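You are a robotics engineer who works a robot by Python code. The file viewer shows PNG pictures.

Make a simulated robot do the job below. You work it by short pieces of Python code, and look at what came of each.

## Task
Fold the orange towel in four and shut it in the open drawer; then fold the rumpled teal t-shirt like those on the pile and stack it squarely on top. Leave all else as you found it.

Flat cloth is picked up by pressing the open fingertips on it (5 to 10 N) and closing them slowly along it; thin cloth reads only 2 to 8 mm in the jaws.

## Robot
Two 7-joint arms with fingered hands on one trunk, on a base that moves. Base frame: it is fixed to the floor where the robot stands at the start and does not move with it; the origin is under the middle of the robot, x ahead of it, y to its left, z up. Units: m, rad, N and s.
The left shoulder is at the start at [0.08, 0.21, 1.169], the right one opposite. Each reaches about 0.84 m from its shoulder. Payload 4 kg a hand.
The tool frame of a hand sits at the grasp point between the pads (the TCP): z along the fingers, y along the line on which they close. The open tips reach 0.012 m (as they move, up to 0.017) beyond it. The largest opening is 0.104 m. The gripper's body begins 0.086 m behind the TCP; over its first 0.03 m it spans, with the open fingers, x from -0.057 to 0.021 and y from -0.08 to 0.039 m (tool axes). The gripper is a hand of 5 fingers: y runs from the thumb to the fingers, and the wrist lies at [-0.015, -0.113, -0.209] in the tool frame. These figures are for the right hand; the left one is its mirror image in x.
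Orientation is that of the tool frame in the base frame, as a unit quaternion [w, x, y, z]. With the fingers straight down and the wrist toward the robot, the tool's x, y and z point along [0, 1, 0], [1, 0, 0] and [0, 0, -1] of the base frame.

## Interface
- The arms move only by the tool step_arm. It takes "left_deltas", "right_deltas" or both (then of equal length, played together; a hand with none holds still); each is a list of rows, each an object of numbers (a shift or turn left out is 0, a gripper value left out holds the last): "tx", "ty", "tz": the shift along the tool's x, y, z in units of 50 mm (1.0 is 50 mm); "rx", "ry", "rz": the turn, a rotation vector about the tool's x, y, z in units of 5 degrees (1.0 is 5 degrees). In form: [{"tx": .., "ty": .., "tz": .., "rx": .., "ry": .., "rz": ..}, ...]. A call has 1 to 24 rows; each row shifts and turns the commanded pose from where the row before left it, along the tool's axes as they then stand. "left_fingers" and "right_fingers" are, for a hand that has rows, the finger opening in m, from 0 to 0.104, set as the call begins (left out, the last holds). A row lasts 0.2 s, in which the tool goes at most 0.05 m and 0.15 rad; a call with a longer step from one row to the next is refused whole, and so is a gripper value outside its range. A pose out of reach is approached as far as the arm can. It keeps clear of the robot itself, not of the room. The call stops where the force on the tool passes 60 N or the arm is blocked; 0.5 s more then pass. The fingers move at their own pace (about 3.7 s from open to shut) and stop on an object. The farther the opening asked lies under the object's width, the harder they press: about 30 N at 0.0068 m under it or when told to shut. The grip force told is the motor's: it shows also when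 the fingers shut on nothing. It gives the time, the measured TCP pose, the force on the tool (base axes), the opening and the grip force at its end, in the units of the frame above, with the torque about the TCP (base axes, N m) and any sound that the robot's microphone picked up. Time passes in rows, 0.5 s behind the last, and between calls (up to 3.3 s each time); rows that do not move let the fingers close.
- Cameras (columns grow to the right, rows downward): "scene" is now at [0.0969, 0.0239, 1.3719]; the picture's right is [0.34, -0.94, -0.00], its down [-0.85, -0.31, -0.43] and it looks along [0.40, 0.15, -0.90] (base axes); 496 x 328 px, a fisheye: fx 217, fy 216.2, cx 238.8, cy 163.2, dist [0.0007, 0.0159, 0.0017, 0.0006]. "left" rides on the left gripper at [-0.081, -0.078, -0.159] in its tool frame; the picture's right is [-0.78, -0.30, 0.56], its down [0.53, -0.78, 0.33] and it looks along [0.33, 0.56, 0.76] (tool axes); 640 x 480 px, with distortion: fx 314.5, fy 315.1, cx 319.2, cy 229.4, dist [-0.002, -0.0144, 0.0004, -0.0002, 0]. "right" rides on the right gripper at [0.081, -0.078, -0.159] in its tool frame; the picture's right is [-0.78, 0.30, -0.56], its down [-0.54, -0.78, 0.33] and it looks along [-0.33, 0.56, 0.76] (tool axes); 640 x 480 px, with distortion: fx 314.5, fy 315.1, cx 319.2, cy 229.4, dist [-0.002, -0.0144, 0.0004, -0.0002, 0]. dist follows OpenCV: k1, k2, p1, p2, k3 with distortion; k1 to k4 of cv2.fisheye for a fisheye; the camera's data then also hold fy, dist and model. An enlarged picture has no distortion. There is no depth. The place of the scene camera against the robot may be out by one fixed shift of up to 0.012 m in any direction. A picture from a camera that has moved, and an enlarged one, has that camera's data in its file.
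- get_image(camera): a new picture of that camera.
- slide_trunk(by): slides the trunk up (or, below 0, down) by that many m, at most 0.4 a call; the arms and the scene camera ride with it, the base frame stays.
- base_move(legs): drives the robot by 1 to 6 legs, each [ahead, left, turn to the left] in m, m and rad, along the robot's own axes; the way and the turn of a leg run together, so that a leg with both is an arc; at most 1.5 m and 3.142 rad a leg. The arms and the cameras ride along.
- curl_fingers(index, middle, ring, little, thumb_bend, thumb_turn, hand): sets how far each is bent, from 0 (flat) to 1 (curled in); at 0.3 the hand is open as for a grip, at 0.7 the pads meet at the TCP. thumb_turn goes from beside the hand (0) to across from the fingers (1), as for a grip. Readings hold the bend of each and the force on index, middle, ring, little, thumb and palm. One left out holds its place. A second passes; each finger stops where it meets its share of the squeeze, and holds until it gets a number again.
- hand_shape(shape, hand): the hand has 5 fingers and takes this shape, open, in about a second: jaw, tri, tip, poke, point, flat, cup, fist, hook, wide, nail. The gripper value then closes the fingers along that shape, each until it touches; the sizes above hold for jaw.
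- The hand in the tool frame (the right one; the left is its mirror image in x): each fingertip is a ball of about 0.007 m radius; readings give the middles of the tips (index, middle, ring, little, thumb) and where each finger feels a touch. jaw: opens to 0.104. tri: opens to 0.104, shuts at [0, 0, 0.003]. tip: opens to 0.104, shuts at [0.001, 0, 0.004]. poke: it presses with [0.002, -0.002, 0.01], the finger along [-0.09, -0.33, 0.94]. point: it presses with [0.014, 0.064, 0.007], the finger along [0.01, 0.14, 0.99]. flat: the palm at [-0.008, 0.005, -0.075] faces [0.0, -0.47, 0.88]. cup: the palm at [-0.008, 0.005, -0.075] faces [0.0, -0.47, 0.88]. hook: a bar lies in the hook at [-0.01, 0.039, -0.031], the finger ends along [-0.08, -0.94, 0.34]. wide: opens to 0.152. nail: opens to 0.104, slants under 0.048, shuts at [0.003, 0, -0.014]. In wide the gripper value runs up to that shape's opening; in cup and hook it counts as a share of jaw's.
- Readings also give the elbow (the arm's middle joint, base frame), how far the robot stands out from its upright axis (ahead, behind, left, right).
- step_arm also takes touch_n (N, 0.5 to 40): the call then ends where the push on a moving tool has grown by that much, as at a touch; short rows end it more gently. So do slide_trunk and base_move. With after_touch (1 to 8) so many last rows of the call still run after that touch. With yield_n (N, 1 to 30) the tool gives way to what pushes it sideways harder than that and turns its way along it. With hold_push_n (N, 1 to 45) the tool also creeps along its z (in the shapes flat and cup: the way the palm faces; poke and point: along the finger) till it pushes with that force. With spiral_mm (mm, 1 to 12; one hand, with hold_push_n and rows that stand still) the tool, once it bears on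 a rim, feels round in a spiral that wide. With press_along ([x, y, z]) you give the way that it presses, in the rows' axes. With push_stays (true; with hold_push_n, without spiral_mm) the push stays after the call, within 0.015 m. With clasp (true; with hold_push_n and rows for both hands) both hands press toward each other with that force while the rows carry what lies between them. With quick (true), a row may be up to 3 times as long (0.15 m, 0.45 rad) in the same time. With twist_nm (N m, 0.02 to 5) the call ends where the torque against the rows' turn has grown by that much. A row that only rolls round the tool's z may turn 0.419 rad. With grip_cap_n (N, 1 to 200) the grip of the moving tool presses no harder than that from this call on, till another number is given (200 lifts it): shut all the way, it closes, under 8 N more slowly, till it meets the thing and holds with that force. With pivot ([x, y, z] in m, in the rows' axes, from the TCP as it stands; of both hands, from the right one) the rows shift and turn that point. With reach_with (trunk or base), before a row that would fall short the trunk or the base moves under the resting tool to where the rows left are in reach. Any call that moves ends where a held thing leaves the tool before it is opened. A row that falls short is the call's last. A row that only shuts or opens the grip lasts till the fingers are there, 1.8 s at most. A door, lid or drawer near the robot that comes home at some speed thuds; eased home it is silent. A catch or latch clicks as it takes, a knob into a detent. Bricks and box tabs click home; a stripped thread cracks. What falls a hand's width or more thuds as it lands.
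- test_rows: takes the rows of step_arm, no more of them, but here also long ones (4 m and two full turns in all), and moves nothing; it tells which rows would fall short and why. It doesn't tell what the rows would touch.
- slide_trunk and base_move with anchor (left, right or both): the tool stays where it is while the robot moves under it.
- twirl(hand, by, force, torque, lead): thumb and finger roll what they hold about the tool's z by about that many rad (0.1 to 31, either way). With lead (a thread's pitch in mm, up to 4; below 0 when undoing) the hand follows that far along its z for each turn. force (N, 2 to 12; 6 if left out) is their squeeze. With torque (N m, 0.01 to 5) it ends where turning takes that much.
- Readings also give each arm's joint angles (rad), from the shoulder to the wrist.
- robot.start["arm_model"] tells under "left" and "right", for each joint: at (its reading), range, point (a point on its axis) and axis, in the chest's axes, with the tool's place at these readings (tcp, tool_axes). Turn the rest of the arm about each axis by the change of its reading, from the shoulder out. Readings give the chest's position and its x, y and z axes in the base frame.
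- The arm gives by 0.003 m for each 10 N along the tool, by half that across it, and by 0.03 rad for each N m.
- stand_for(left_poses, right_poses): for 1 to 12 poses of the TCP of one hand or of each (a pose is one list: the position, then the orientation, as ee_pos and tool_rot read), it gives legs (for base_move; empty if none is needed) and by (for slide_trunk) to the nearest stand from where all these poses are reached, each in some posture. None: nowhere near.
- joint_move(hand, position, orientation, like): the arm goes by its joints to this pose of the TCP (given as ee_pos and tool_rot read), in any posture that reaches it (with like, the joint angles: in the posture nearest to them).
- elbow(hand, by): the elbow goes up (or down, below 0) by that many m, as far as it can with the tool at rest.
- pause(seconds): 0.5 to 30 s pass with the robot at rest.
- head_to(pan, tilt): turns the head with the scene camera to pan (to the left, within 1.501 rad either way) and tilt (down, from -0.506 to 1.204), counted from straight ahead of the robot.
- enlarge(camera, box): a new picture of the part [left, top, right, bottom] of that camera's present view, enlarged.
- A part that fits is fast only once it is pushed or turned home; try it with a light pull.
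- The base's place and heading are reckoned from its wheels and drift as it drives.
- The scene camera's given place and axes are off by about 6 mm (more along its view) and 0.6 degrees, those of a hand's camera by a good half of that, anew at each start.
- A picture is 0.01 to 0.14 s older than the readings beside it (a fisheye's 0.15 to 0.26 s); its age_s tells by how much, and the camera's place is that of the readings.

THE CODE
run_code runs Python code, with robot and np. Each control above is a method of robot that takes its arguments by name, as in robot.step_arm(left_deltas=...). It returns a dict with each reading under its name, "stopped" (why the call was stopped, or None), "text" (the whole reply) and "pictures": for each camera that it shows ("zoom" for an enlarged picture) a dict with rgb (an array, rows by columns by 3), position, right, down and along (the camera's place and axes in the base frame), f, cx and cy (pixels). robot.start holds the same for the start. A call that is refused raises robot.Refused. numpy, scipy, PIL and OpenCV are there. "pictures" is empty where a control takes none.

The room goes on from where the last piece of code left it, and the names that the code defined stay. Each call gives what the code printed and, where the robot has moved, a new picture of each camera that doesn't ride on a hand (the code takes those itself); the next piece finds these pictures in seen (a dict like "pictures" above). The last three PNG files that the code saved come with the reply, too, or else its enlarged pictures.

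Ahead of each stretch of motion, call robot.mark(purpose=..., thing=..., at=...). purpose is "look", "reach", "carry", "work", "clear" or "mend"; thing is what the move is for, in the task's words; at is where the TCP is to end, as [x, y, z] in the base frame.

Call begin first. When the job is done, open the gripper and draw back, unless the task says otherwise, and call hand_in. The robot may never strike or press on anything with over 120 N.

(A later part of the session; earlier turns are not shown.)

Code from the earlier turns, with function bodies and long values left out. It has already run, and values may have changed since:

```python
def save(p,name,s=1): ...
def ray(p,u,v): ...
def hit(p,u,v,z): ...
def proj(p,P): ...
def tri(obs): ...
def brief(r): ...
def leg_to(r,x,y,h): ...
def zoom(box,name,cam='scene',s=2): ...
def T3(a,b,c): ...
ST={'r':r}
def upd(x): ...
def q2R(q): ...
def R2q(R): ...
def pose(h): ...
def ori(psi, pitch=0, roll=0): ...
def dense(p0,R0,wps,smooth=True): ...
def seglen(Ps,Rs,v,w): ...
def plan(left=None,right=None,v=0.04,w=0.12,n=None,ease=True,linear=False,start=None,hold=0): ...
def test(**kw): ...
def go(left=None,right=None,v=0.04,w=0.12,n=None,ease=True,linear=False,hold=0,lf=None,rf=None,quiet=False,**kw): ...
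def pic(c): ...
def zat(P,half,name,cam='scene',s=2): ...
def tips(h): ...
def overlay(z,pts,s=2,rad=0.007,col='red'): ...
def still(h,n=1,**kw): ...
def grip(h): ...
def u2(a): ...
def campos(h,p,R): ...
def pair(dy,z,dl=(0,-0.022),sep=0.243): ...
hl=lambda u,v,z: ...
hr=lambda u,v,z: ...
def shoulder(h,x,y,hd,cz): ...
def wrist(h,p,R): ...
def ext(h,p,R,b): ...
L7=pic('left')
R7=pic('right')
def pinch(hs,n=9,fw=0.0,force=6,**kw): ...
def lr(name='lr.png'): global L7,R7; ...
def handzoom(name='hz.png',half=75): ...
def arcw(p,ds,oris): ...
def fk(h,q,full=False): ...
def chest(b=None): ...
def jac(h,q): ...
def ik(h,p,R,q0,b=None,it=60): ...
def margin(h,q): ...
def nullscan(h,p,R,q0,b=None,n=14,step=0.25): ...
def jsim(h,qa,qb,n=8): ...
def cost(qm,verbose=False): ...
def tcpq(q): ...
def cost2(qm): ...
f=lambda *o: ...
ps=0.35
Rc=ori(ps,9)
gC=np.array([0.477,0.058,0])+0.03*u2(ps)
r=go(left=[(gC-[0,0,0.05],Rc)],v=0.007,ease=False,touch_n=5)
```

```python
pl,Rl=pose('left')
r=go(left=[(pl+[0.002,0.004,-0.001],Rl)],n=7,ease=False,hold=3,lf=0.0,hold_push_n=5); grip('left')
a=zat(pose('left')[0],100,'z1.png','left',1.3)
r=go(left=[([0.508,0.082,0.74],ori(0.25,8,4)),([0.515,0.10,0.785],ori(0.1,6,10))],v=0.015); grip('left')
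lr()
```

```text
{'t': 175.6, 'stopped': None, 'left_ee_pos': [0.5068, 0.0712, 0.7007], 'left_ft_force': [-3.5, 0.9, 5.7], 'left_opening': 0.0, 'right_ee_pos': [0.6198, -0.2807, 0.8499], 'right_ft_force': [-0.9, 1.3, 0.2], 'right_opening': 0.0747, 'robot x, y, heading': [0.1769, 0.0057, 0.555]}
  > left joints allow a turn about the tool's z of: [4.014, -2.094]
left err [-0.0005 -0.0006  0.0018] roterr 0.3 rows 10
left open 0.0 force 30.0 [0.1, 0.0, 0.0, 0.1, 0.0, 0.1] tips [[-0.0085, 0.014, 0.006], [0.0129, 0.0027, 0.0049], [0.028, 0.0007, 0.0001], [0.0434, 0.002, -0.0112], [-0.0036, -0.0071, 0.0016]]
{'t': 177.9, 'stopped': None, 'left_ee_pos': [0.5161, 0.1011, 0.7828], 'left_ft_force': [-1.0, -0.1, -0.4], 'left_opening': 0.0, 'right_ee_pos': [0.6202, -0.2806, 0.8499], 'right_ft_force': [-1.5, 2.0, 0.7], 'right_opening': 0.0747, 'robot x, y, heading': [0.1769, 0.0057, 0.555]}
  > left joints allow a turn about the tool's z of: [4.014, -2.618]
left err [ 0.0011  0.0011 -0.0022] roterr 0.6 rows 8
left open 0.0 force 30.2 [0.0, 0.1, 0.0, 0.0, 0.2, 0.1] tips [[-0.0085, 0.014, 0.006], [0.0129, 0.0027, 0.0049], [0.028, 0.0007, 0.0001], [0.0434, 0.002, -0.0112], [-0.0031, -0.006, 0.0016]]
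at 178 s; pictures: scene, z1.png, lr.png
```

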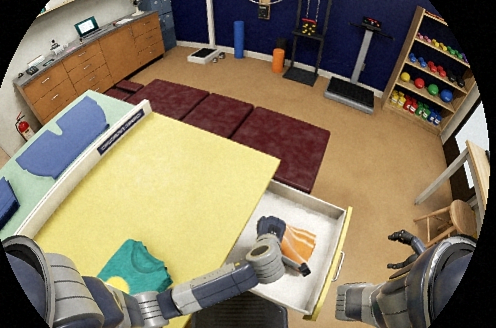

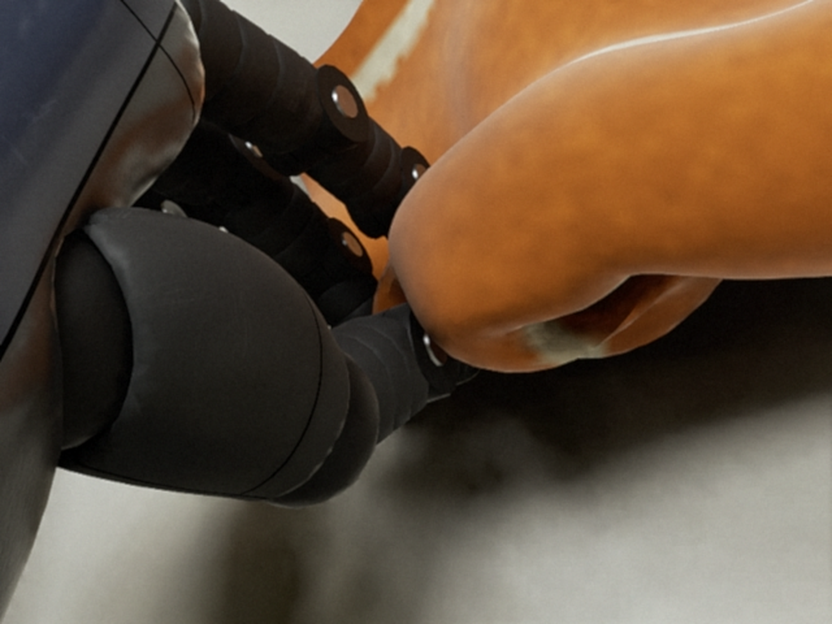

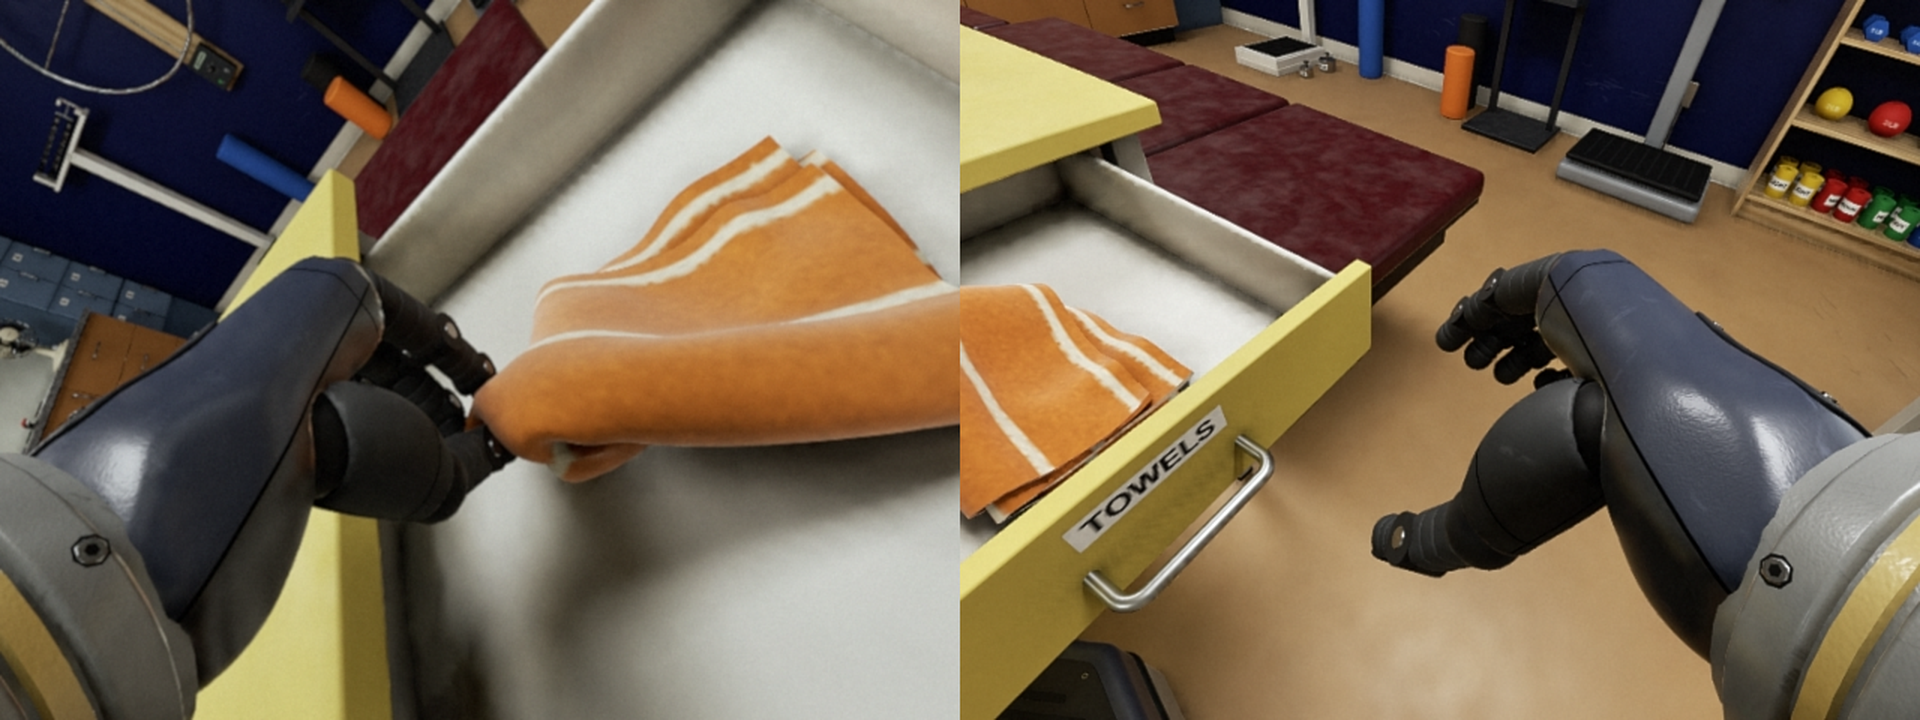

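```python
a=zat(pose('left')[0]+[0.01,-0.015,-0.01],70,'z1.png','left',1.5)
Zt=zat([0.56,0.03,0.72],45,'z3.png')
```

```text
at 178 s; pictures: z1.png, z3.png
```

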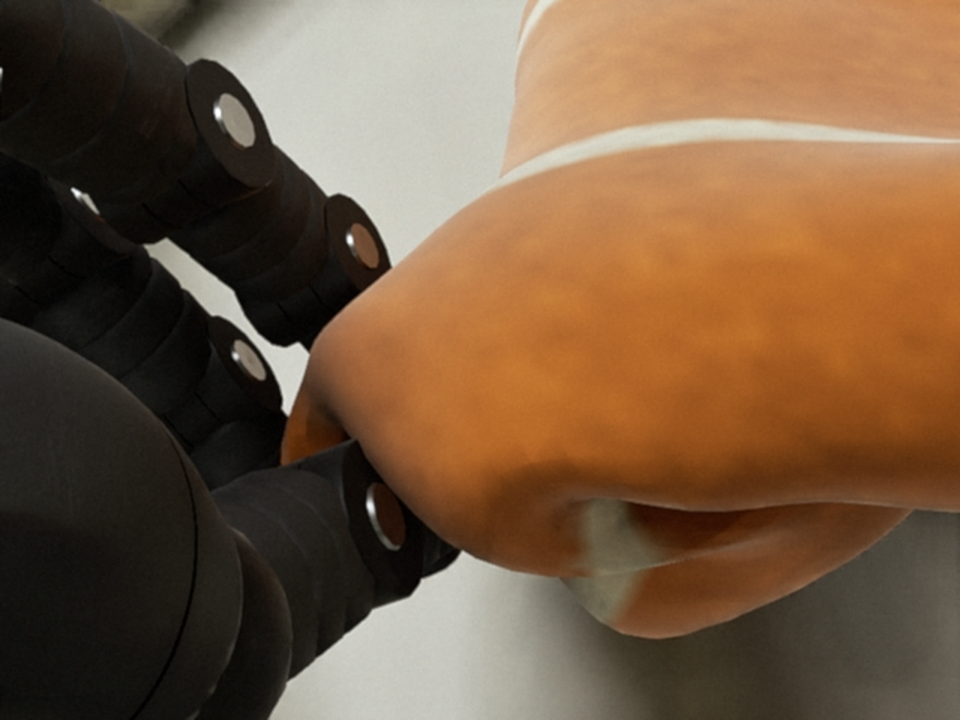

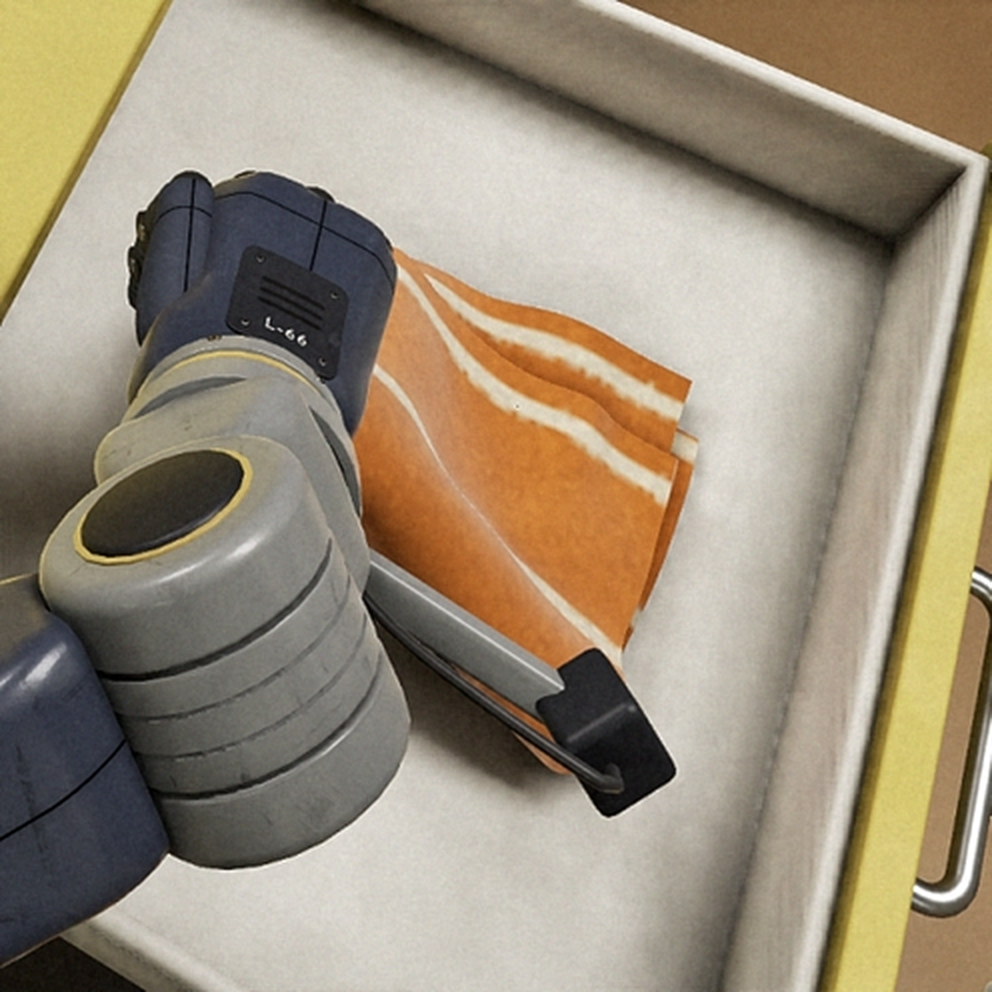

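```python
r=still('left',1,left_fingers=0.05)
a=zat(pose('left')[0]+[0.01,-0.015,-0.04],110,'z1.png','left',1.4)
lr()
```

```text
{'t': 179.1, 'stopped': None, 'left_ee_pos': [0.5158, 0.1011, 0.7822], 'left_ft_force': [-1.2, 0.0, 0.1], 'left_opening': 0.0499, 'right_ee_pos': [0.6202, -0.2806, 0.8498], 'right_ft_force': [-1.3, 2.0, 0.7], 'right_opening': 0.0747, 'robot x, y, heading': [0.1769, 0.0057, 0.555]}
  > left joints allow a turn about the tool's z of: [4.014, -2.618]
at 179 s; pictures: scene, z1.png, lr.png
```

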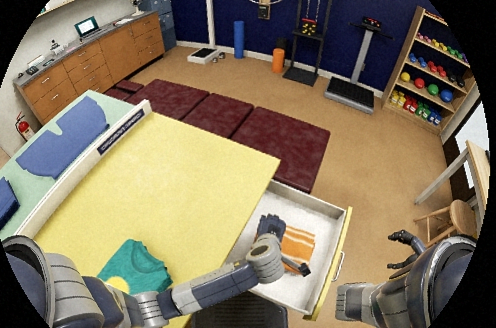

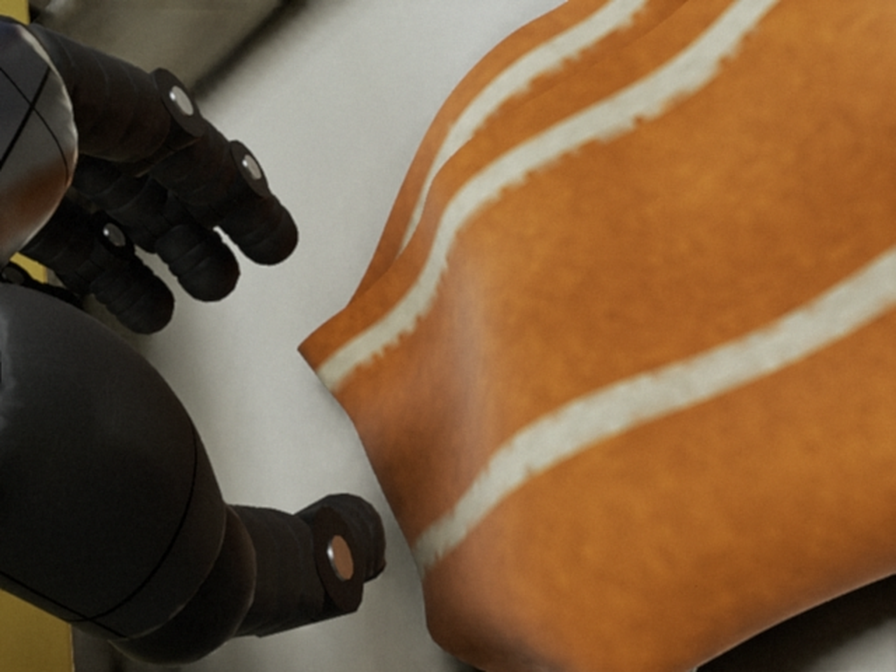

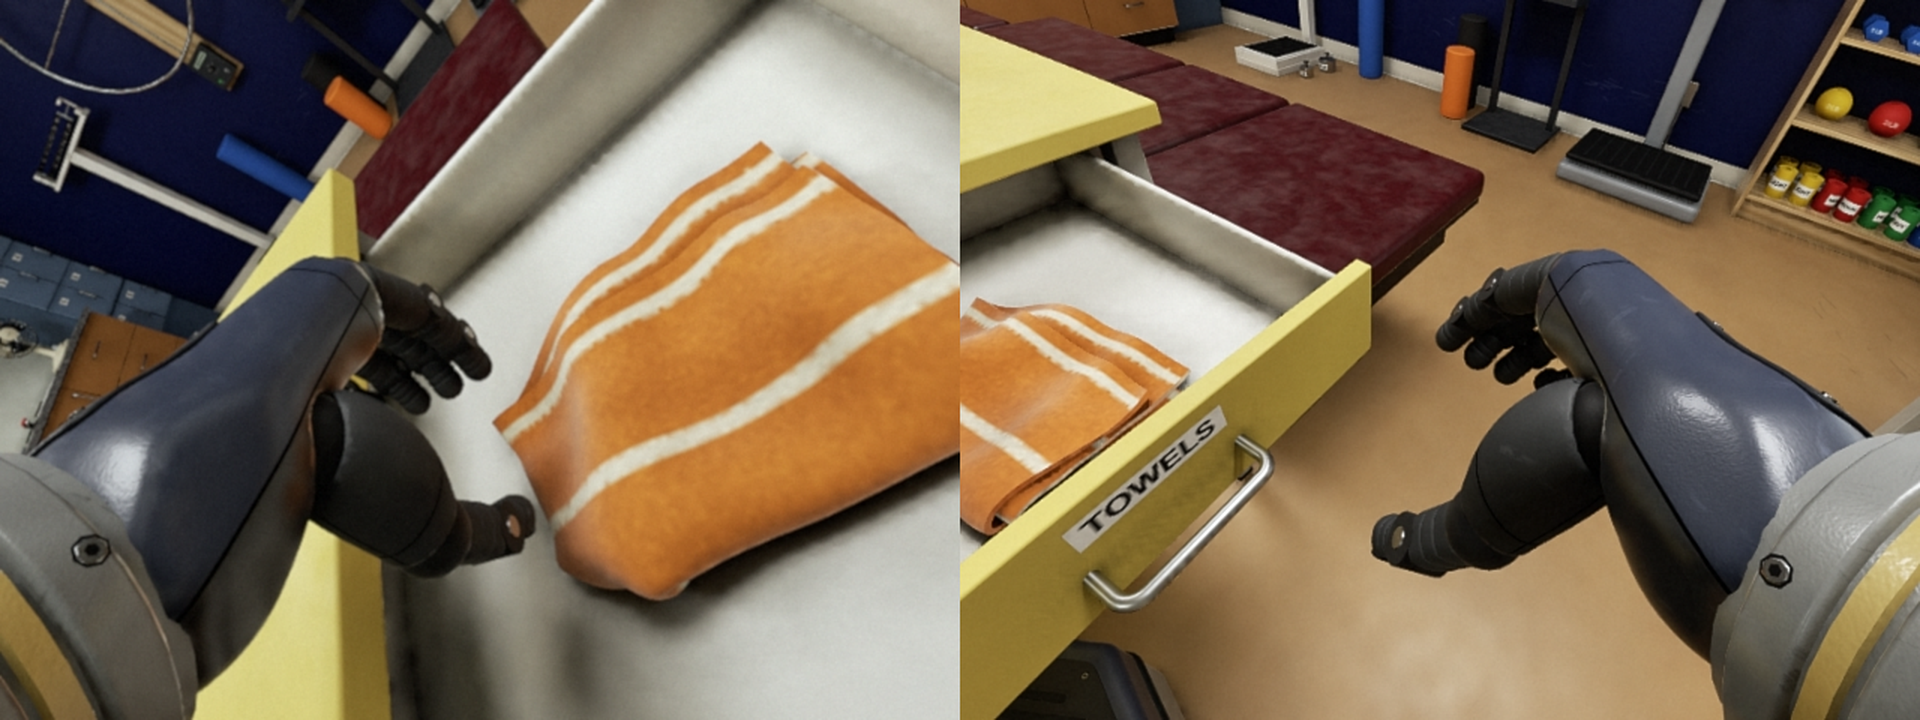

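```python
ZL2=zoom([320,290,520,440],'z1.png','left',1.6)
for n,(u,v) in dict(FR=(493,420),NR=(765,141),Fsp=(575,578),hump=(655,598),st=(685,585),s4far=(558,525),sp2=(950,462)).items(): print(n,hl(u,v,.69),hl(u,v,.71))
print('near spine',hr(985,533,.69))
```

```text
FR [0.576 0.171 0.69 ] [0.564 0.155 0.71 ]
NR [ 0.636 -0.044  0.69 ] [ 0.618 -0.041  0.71 ]
Fsp [0.47  0.138 0.69 ] [0.467 0.125 0.71 ]
hump [0.452 0.099 0.69 ] [0.451 0.089 0.71 ]
st [0.454 0.083 0.69 ] [0.453 0.074 0.71 ]
s4far [0.497 0.14  0.69 ] [0.492 0.127 0.71 ]
sp2 [ 0.468 -0.023  0.69 ] [ 0.465 -0.023  0.71 ]
near spine [ 0.479 -0.053  0.69 ]
at 179 s; pictures: z1.png
```

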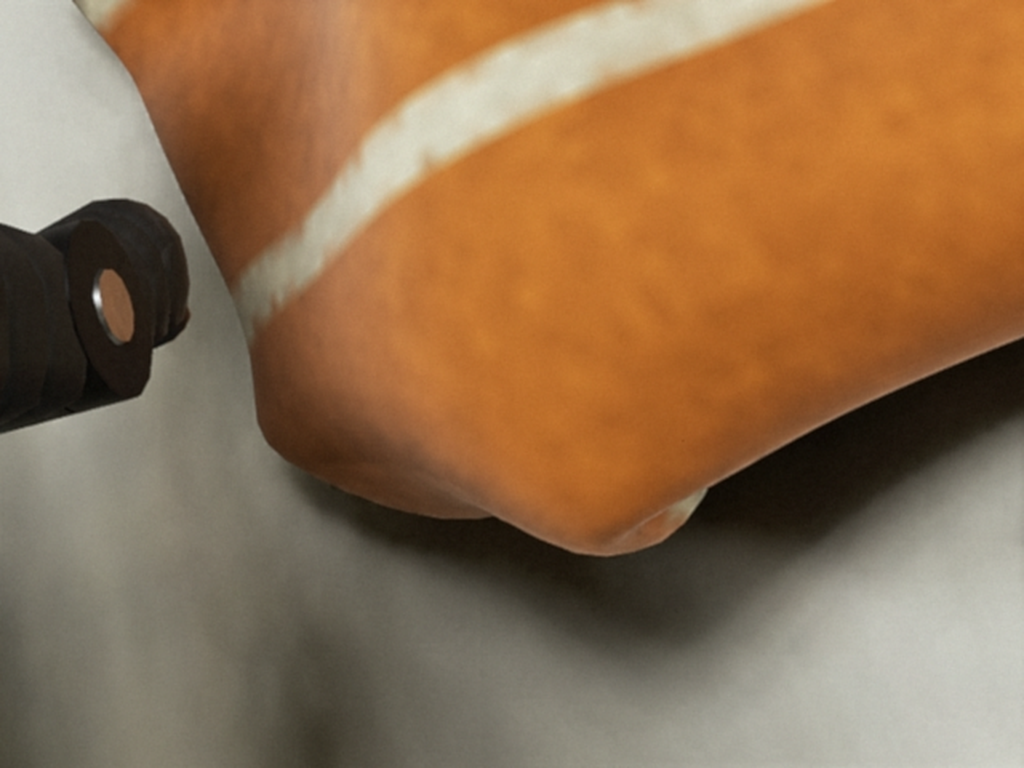

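```python
robot.mark(purpose='mend',thing='orange towel',at=[0.49,-0.025,0.70])
r=ST['r']
r=upd(robot.base_move(legs=[leg_to(r,0.02,-0.025,0.06)],anchor='both')); brief(r); print(r['left_joint angles'],r['right_joint angles'],r['left_elbow'],r['right_elbow'])
Zt=zat([0.54,0.04,0.70],40,'z3.png')
lr()
```

```text
{'t': 183.9, 'stopped': None, 'left_ee_pos': [0.515, 0.1004, 0.7822], 'left_ft_force': [-0.3, 0.2, 0.9], 'left_opening': 0.0504, 'right_ee_pos': [0.6189, -0.2812, 0.8493], 'right_ft_force': [-1.1, 0.8, 0.9], 'right_opening': 0.0747, 'robot x, y, heading': [0.0178, -0.0284, 0.058]}
[-0.374, 0.141, -0.086, 1.545, -0.508, -1.11, 0.55] [0.539, 0.62, -0.012, 0.981, 0.962, -1.368, -0.716] [0.109, 0.183, 0.925] [0.251, -0.304, 0.969]
at 184 s; pictures: scene, z3.png, lr.png
```

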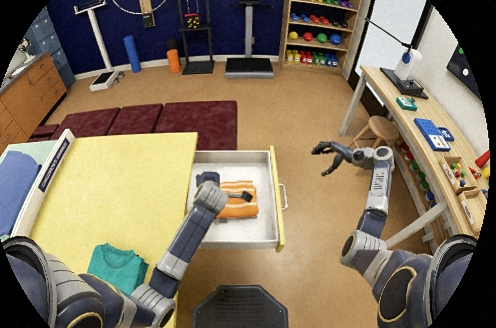

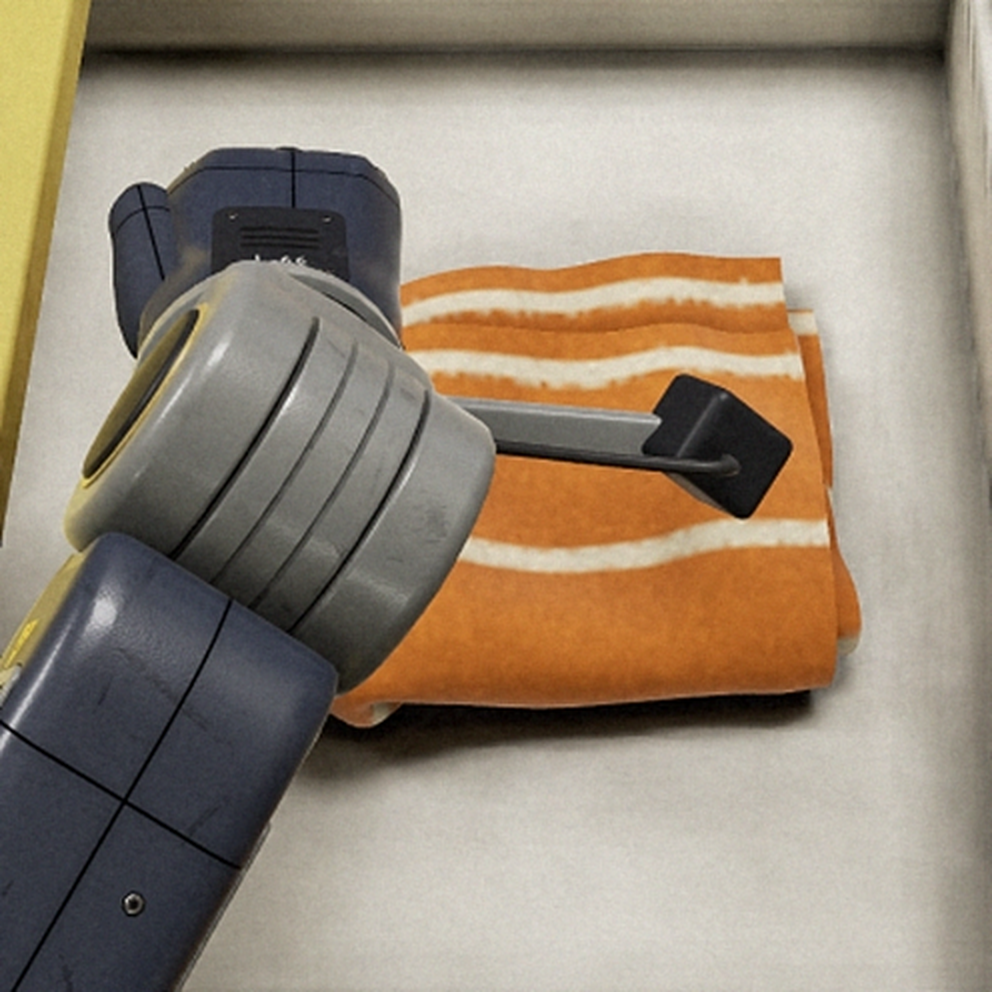

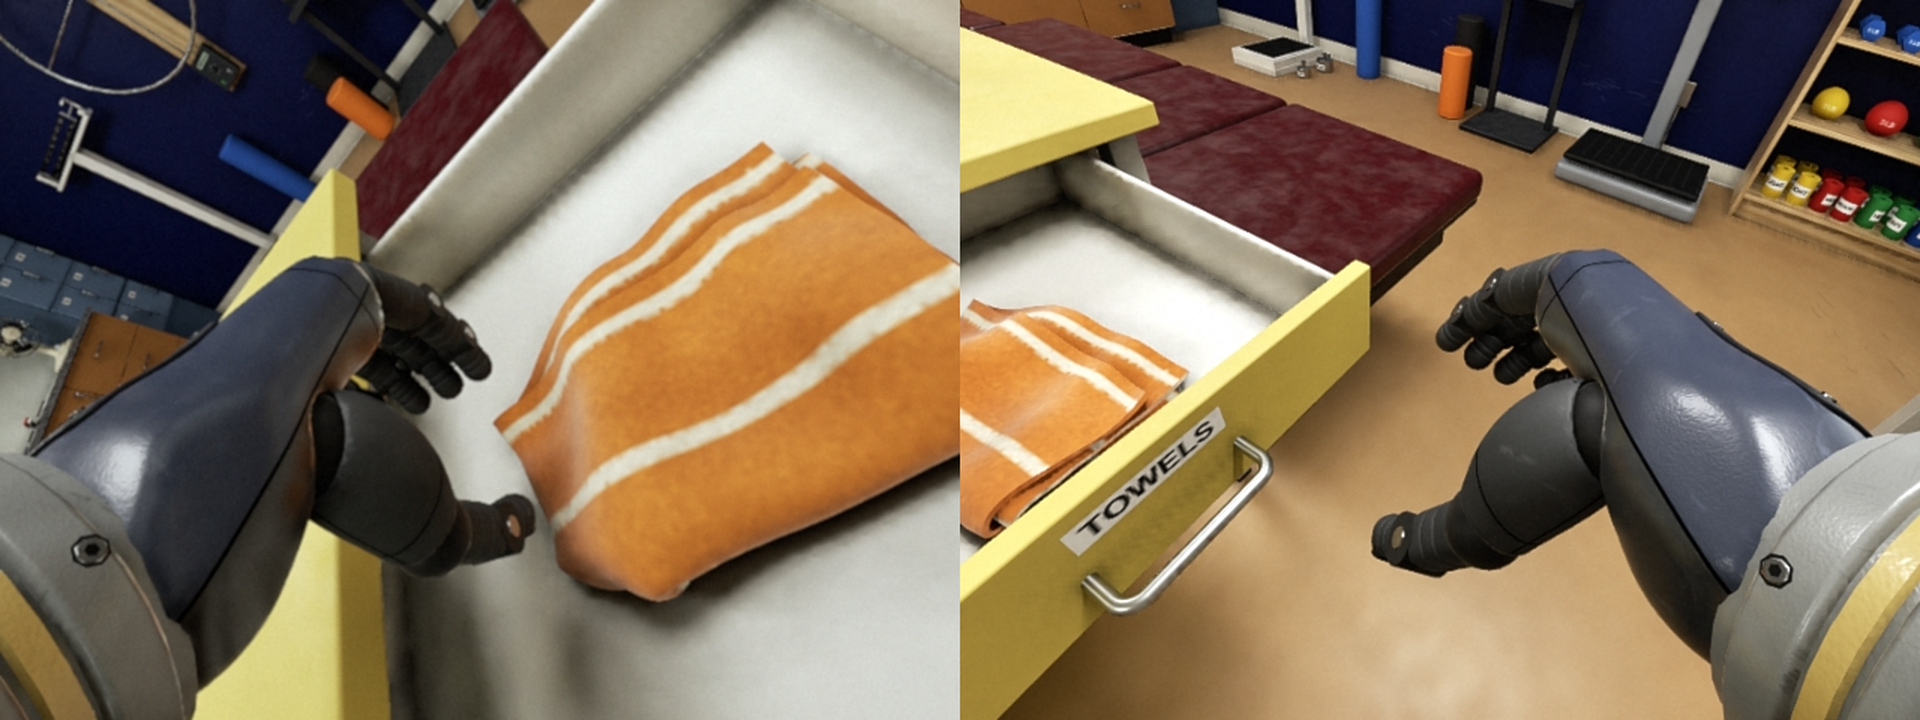

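```python
print('hump',tri([(Zt,355/2,727/2),(L7,655/1.5,599/1.5)]),'stripe',tri([(Zt,380/2,712/2),(L7,684/1.5,586/1.5)]))
print('near spine',hit(Zt,835/2,683/2,.70).round(3),tri([(Zt,833/2,684/2),(R7,(976-960)/1.5,522/1.5)]))
gR=np.array([0.452,-0.026,0])+0.033*u2(0.42); gR[2]=0.755
gL=np.array([0.44,0.103,0])+0.033*u2(-0.3); gL[2]=0.775
RgR=ori(0.42,8,8); RgL=ori(-0.3,12,-10)
print(gR,gL,campos('right',gR,RgR).round(3),campos('left',gL,RgL).round(3))
Rw=[([0.54,-0.12,0.845],ori(0.38,9,18)),([0.49,-0.03,0.80],RgR),(gR,RgR)]
Lw=[([0.485,0.10,0.79],ori(-0.2,10,-5)),(gL+[0,0,0.005],RgL),(gL,RgL)]
t=test(left=Lw,right=Rw)
if 'every row is in reach' in t['text']:
    r=go(left=Lw,right=Rw,rf=0.052,lf=0.052); print(r['left_joint angles'],r['right_joint angles'])
    lr(); ZR=zat([0.47,0.08,0.70],70,'z2.png','right',1.5)
```

```text
hump (array([0.44704517, 0.0803892 , 0.72093862]), [0.003, 0.003]) stripe (array([0.45132742, 0.07170517, 0.71682798]), [0.0003, 0.0003])
near spine [ 0.477 -0.067  0.7  ] (array([ 0.47782299, -0.06327794,  0.70874034]), [0.0059, 0.0059])
[ 0.48213194 -0.01254391  0.755     ] [0.4715261  0.09324783 0.775     ] [ 0.366 -0.001  0.911] [0.349 0.076 0.926]
11 rows: every row is in reach
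left fingertips at the last pose, as now bent (base frame): [[0.5, 0.077, 0.779], [0.505, 0.093, 0.776], [0.51, 0.11, 0.776], [0.515, 0.126, 0.787], [0.441, 0.102, 0.766]]
right fingertips at the last pose, as now bent (base frame): [[0.519, 0.012, 0.758], [0.527, -0.003, 0.756], [0.534, -0.018, 0.758], [0.537, -0.035, 0.768], [0.44, -0.03, 0.746]]
{'t': 187.1, 'stopped': None, 'left_ee_pos': [0.4713, 0.0931, 0.7755], 'left_ft_force': [-0.1, 0.2, -0.3], 'left_opening': 0.0517, 'right_ee_pos': [0.4823, -0.012, 0.7556], 'right_ft_force': [-0.4, -0.3, 0.3], 'right_opening': 0.0522, 'robot x, y, heading': [0.0179, -0.0284, 0.058]}
  > left joints allow a turn about the tool's z of: [2.967, -3.84]
  > right joints allow a turn about the tool's z of: [2.967, -3.316]
left err [-0.0002 -0.0001  0.0005] roterr 0.4 rows 11
right err [0.0002 0.0005 0.0006] roterr 0.2 rows 11
[-0.187, -0.096, 0.108, 1.679, 0.483, -0.827, -0.422] [0.003, 0.021, -0.389, 1.548, 0.147, -0.778, 0.003]
at 187 s; pictures: scene, lr.png, z2.png
```

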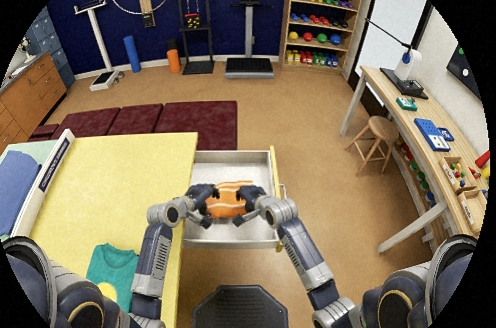

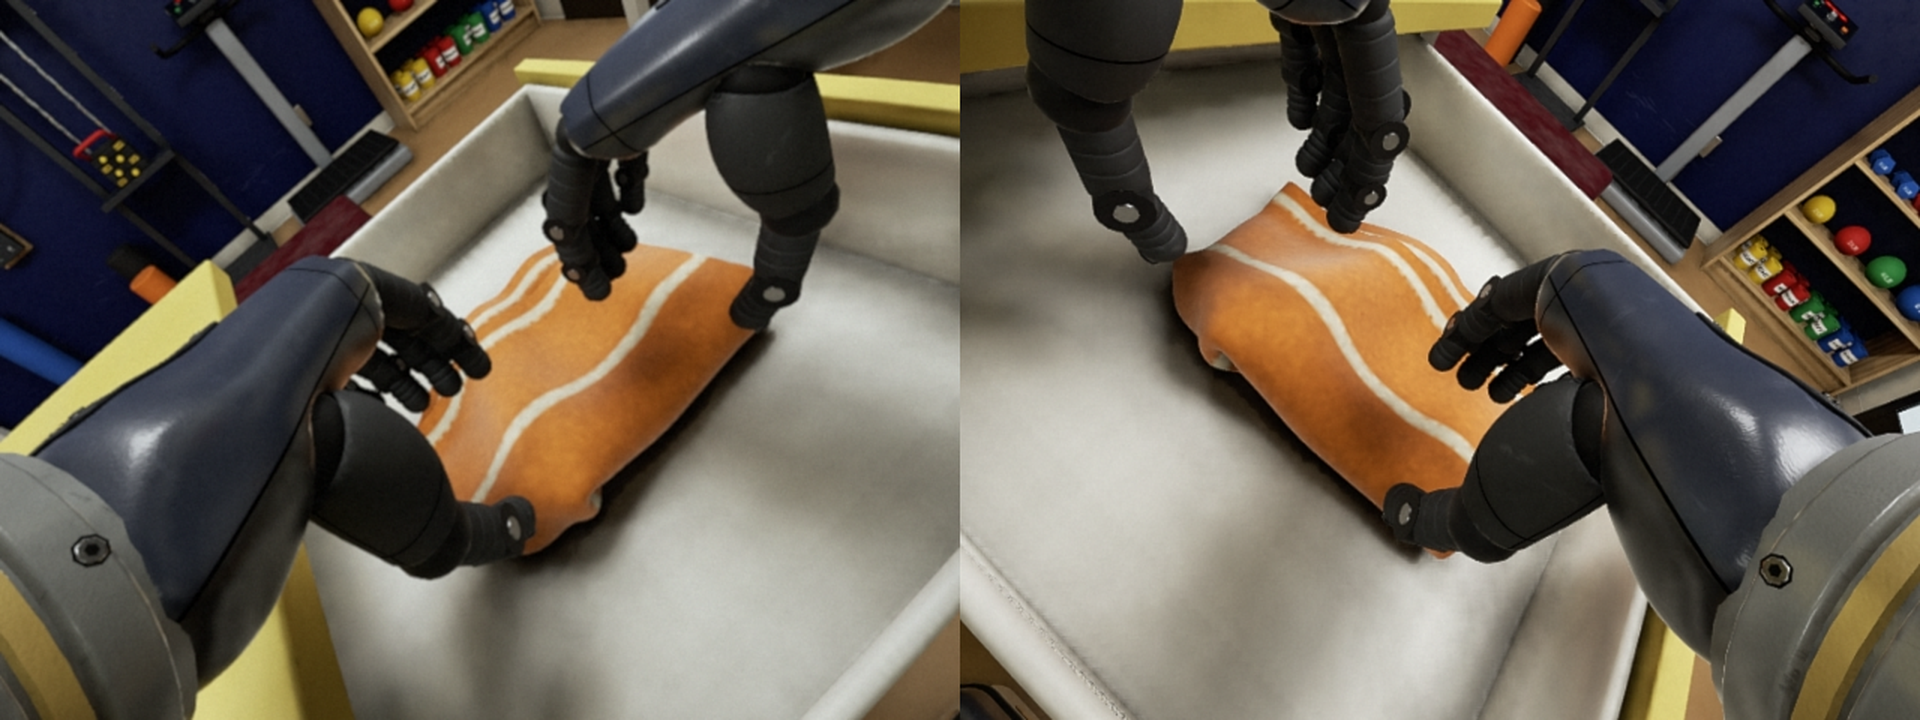

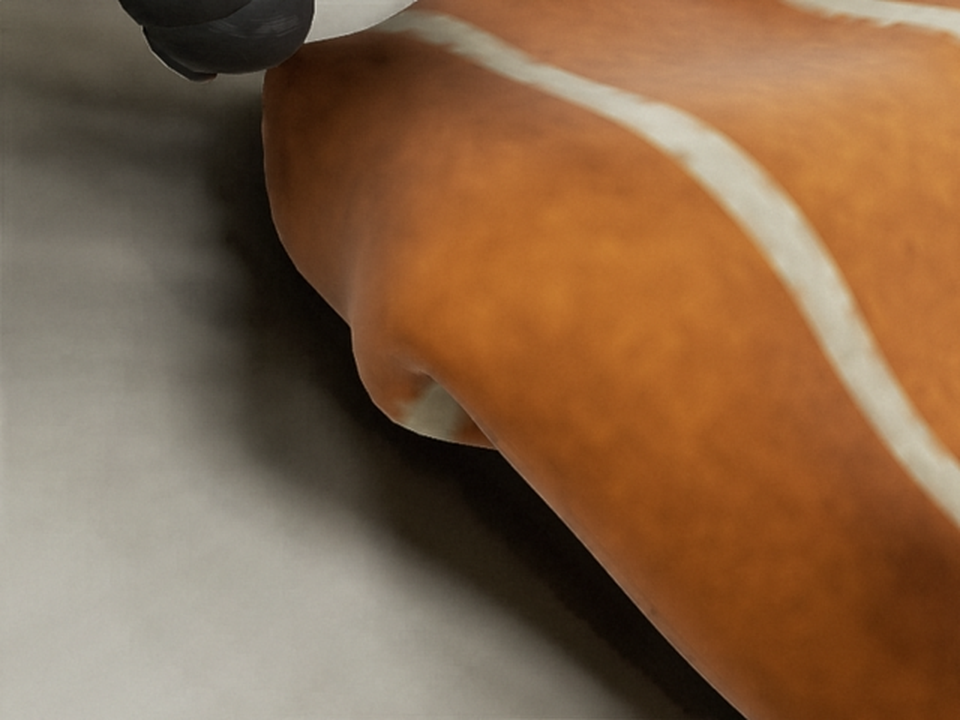

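```python
print(hl(762,333,.69),hl(690,415,.69),hr(1440,558,.70))
psR=0.25; RgR=ori(psR,8,4); gR=np.array([0.455,-0.040,0])+0.037*u2(psR); gR[2]=0.725
r=go(left=[([0.47,0.16,0.87],ori(-0.2,10,-8))],right=[(gR,RgR)],rf=0.06,v=0.03)
r=go(right=[(gR-[0,0,0.04],RgR)],v=0.007,ease=False,touch_n=5); print(tips('right').round(4))
pr,Rr=pose('right')
a=zat(pr,100,'z1.png','right',1.3)
r=go(right=[(pr+0.024*u2(psR)+[0,0,-0.001],Rr)],n=9,ease=False,hold=3,rf=0.0,hold_push_n=6); grip('right')
a=zat(pose('right')[0],100,'z2.png','right',1.3)
```

```text
[ 0.469 -0.047  0.69 ] [0.461 0.012 0.69 ] [ 0.476 -0.06   0.7  ]
{'t': 188.8, 'stopped': None, 'left_ee_pos': [0.4693, 0.1609, 0.8691], 'left_ft_force': [-1.0, -0.2, -0.6], 'left_opening': 0.0517, 'right_ee_pos': [0.4902, -0.0313, 0.7249], 'right_ft_force': [-1.8, 2.2, 2.1], 'right_opening': 0.0596, 'robot x, y, heading': [0.0179, -0.0284, 0.058]}
  > left joints allow a turn about the tool's z of: [3.491, -4.014]
  > right joints allow a turn about the tool's z of: [2.793, -3.316]
left err [-0.0007  0.0009 -0.0009] roterr 0.5 rows 6
right err [-0.0006 -0.0005 -0.0001] roterr 0.3 rows 6
{'t': 190.7, 'stopped': "stopped in row 5 (right hand): the force on the tool changed by as much as was asked; the commanded pose now lies on the row's line, as far along as the tool got", 'left_ee_pos': [0.4693, 0.1605, 0.8694], 'left_ft_force': [-0.4, -0.4, -1.1], 'left_opening': 0.0517, 'right_ee_pos': [0.4926, -0.0301, 0.7033], 'right_ft_force': [-1.1, -0.7, 2.1], 'right_opening': 0.0591, 'robot x, y, heading': [0.0179, -0.0284, 0.058]}
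  > right joints allow a turn about the tool's z of: [2.793, 0.0]
  > stopped in row 5 (right hand): the force on the tool changed by as much as was asked; the commanded pose now lies on the row's line, as far along as the tool got
right err [0.0018 0.0007 0.0183] roterr 0.8 rows 6
[[ 0.5268 -0.0148  0.7052]
 [ 0.532  -0.0319  0.7046]
 [ 0.5355 -0.0465  0.7073]
 [ 0.5387 -0.0629  0.7181]
 [ 0.4568 -0.0386  0.6942]]
{'t': 193.6, 'stopped': None, 'left_ee_pos': [0.4688, 0.161, 0.8695], 'left_ft_force': [-0.5, -0.5, -0.8], 'left_opening': 0.0517, 'right_ee_pos': [0.5162, -0.0237, 0.7075], 'right_ft_force': [0.1, -2.7, 7.1], 'right_opening': 0.0064, 'robot x, y, heading': [0.0179, -0.0283, 0.058]}
  > right joints allow a turn about the tool's z of: [2.443, -2.618]
right err [0.0003 0.0005 0.0052] roterr 0.2 rows 12
right open 0.0064 force 29.7 [0.0, 0.1, 0.0, 0.0, 0.1, 0.1] tips [[0.0055, 0.0081, 0.0042], [-0.0109, 0.0084, 0.003], [-0.0289, 0.0038, 0.0012], [-0.0425, 0.0037, -0.0116], [0.0002, -0.0134, 0.0022]]
at 194 s; pictures: scene, z1.png, z2.png
```

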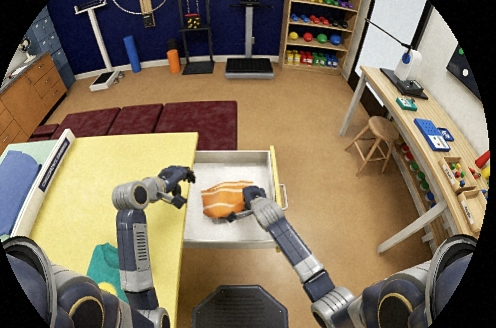

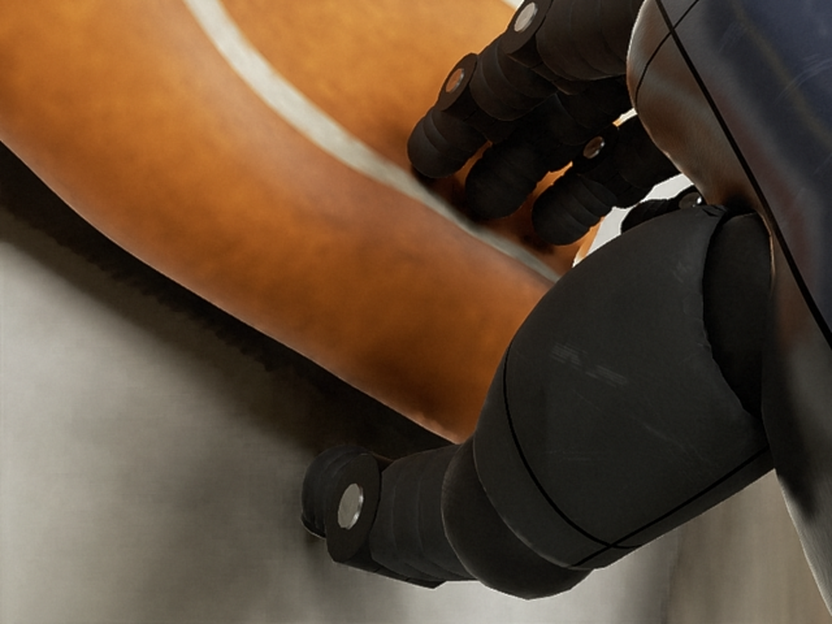

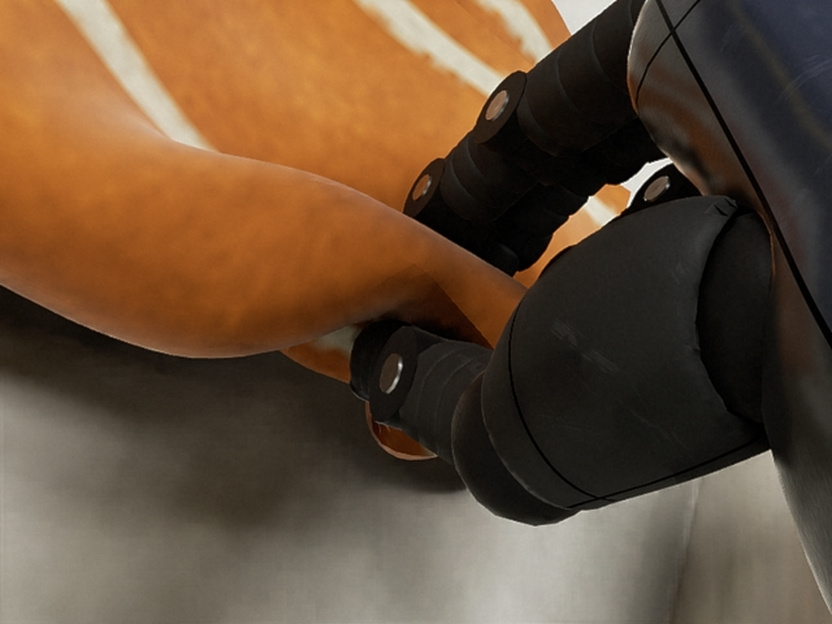

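```python
Rw=[([0.53,-0.025,0.78],ori(0.25,10,4)),([0.58,-0.04,0.87],ori(0.25,12,6)),([0.61,-0.05,0.925],ori(0.25,12,8))]
t=test(right=Rw,v=0.025)
if 'every row is in reach' in t['text']:
    r=go(right=Rw,v=0.025); grip('right')
    lr(); Zt=zat([0.61,0.0,0.82],45,'z3.png')
```

```text
12 rows: every row is in reach
right fingertips at the last pose, as now bent (base frame): [[0.617, -0.043, 0.916], [0.621, -0.058, 0.915], [0.622, -0.076, 0.914], [0.624, -0.093, 0.924], [0.598, -0.052, 0.914]]
{'t': 197.1, 'stopped': None, 'left_ee_pos': [0.4694, 0.1605, 0.8693], 'left_ft_force': [-0.9, 0.2, -0.8], 'left_opening': 0.0517, 'right_ee_pos': [0.6103, -0.051, 0.9171], 'right_ft_force': [-1.9, -1.6, -0.6], 'right_opening': 0.0, 'robot x, y, heading': [0.0179, -0.0284, 0.058]}
  > right joints allow a turn about the tool's z of: [2.967, -2.618]
right err [ 0.0003 -0.001  -0.0079] roterr 0.7 rows 12
right open 0.0 force 30.6 [0.0, 0.0, 0.0, 0.0, 0.0, 0.0] tips [[0.0077, 0.0067, 0.0053], [-0.0105, 0.0048, 0.0046], [-0.0276, 0.0007, 0.0004], [-0.0431, 0.0022, -0.0123], [0.003, -0.0139, 0.0035]]
at 199 s; pictures: scene, lr.png, z3.png
```

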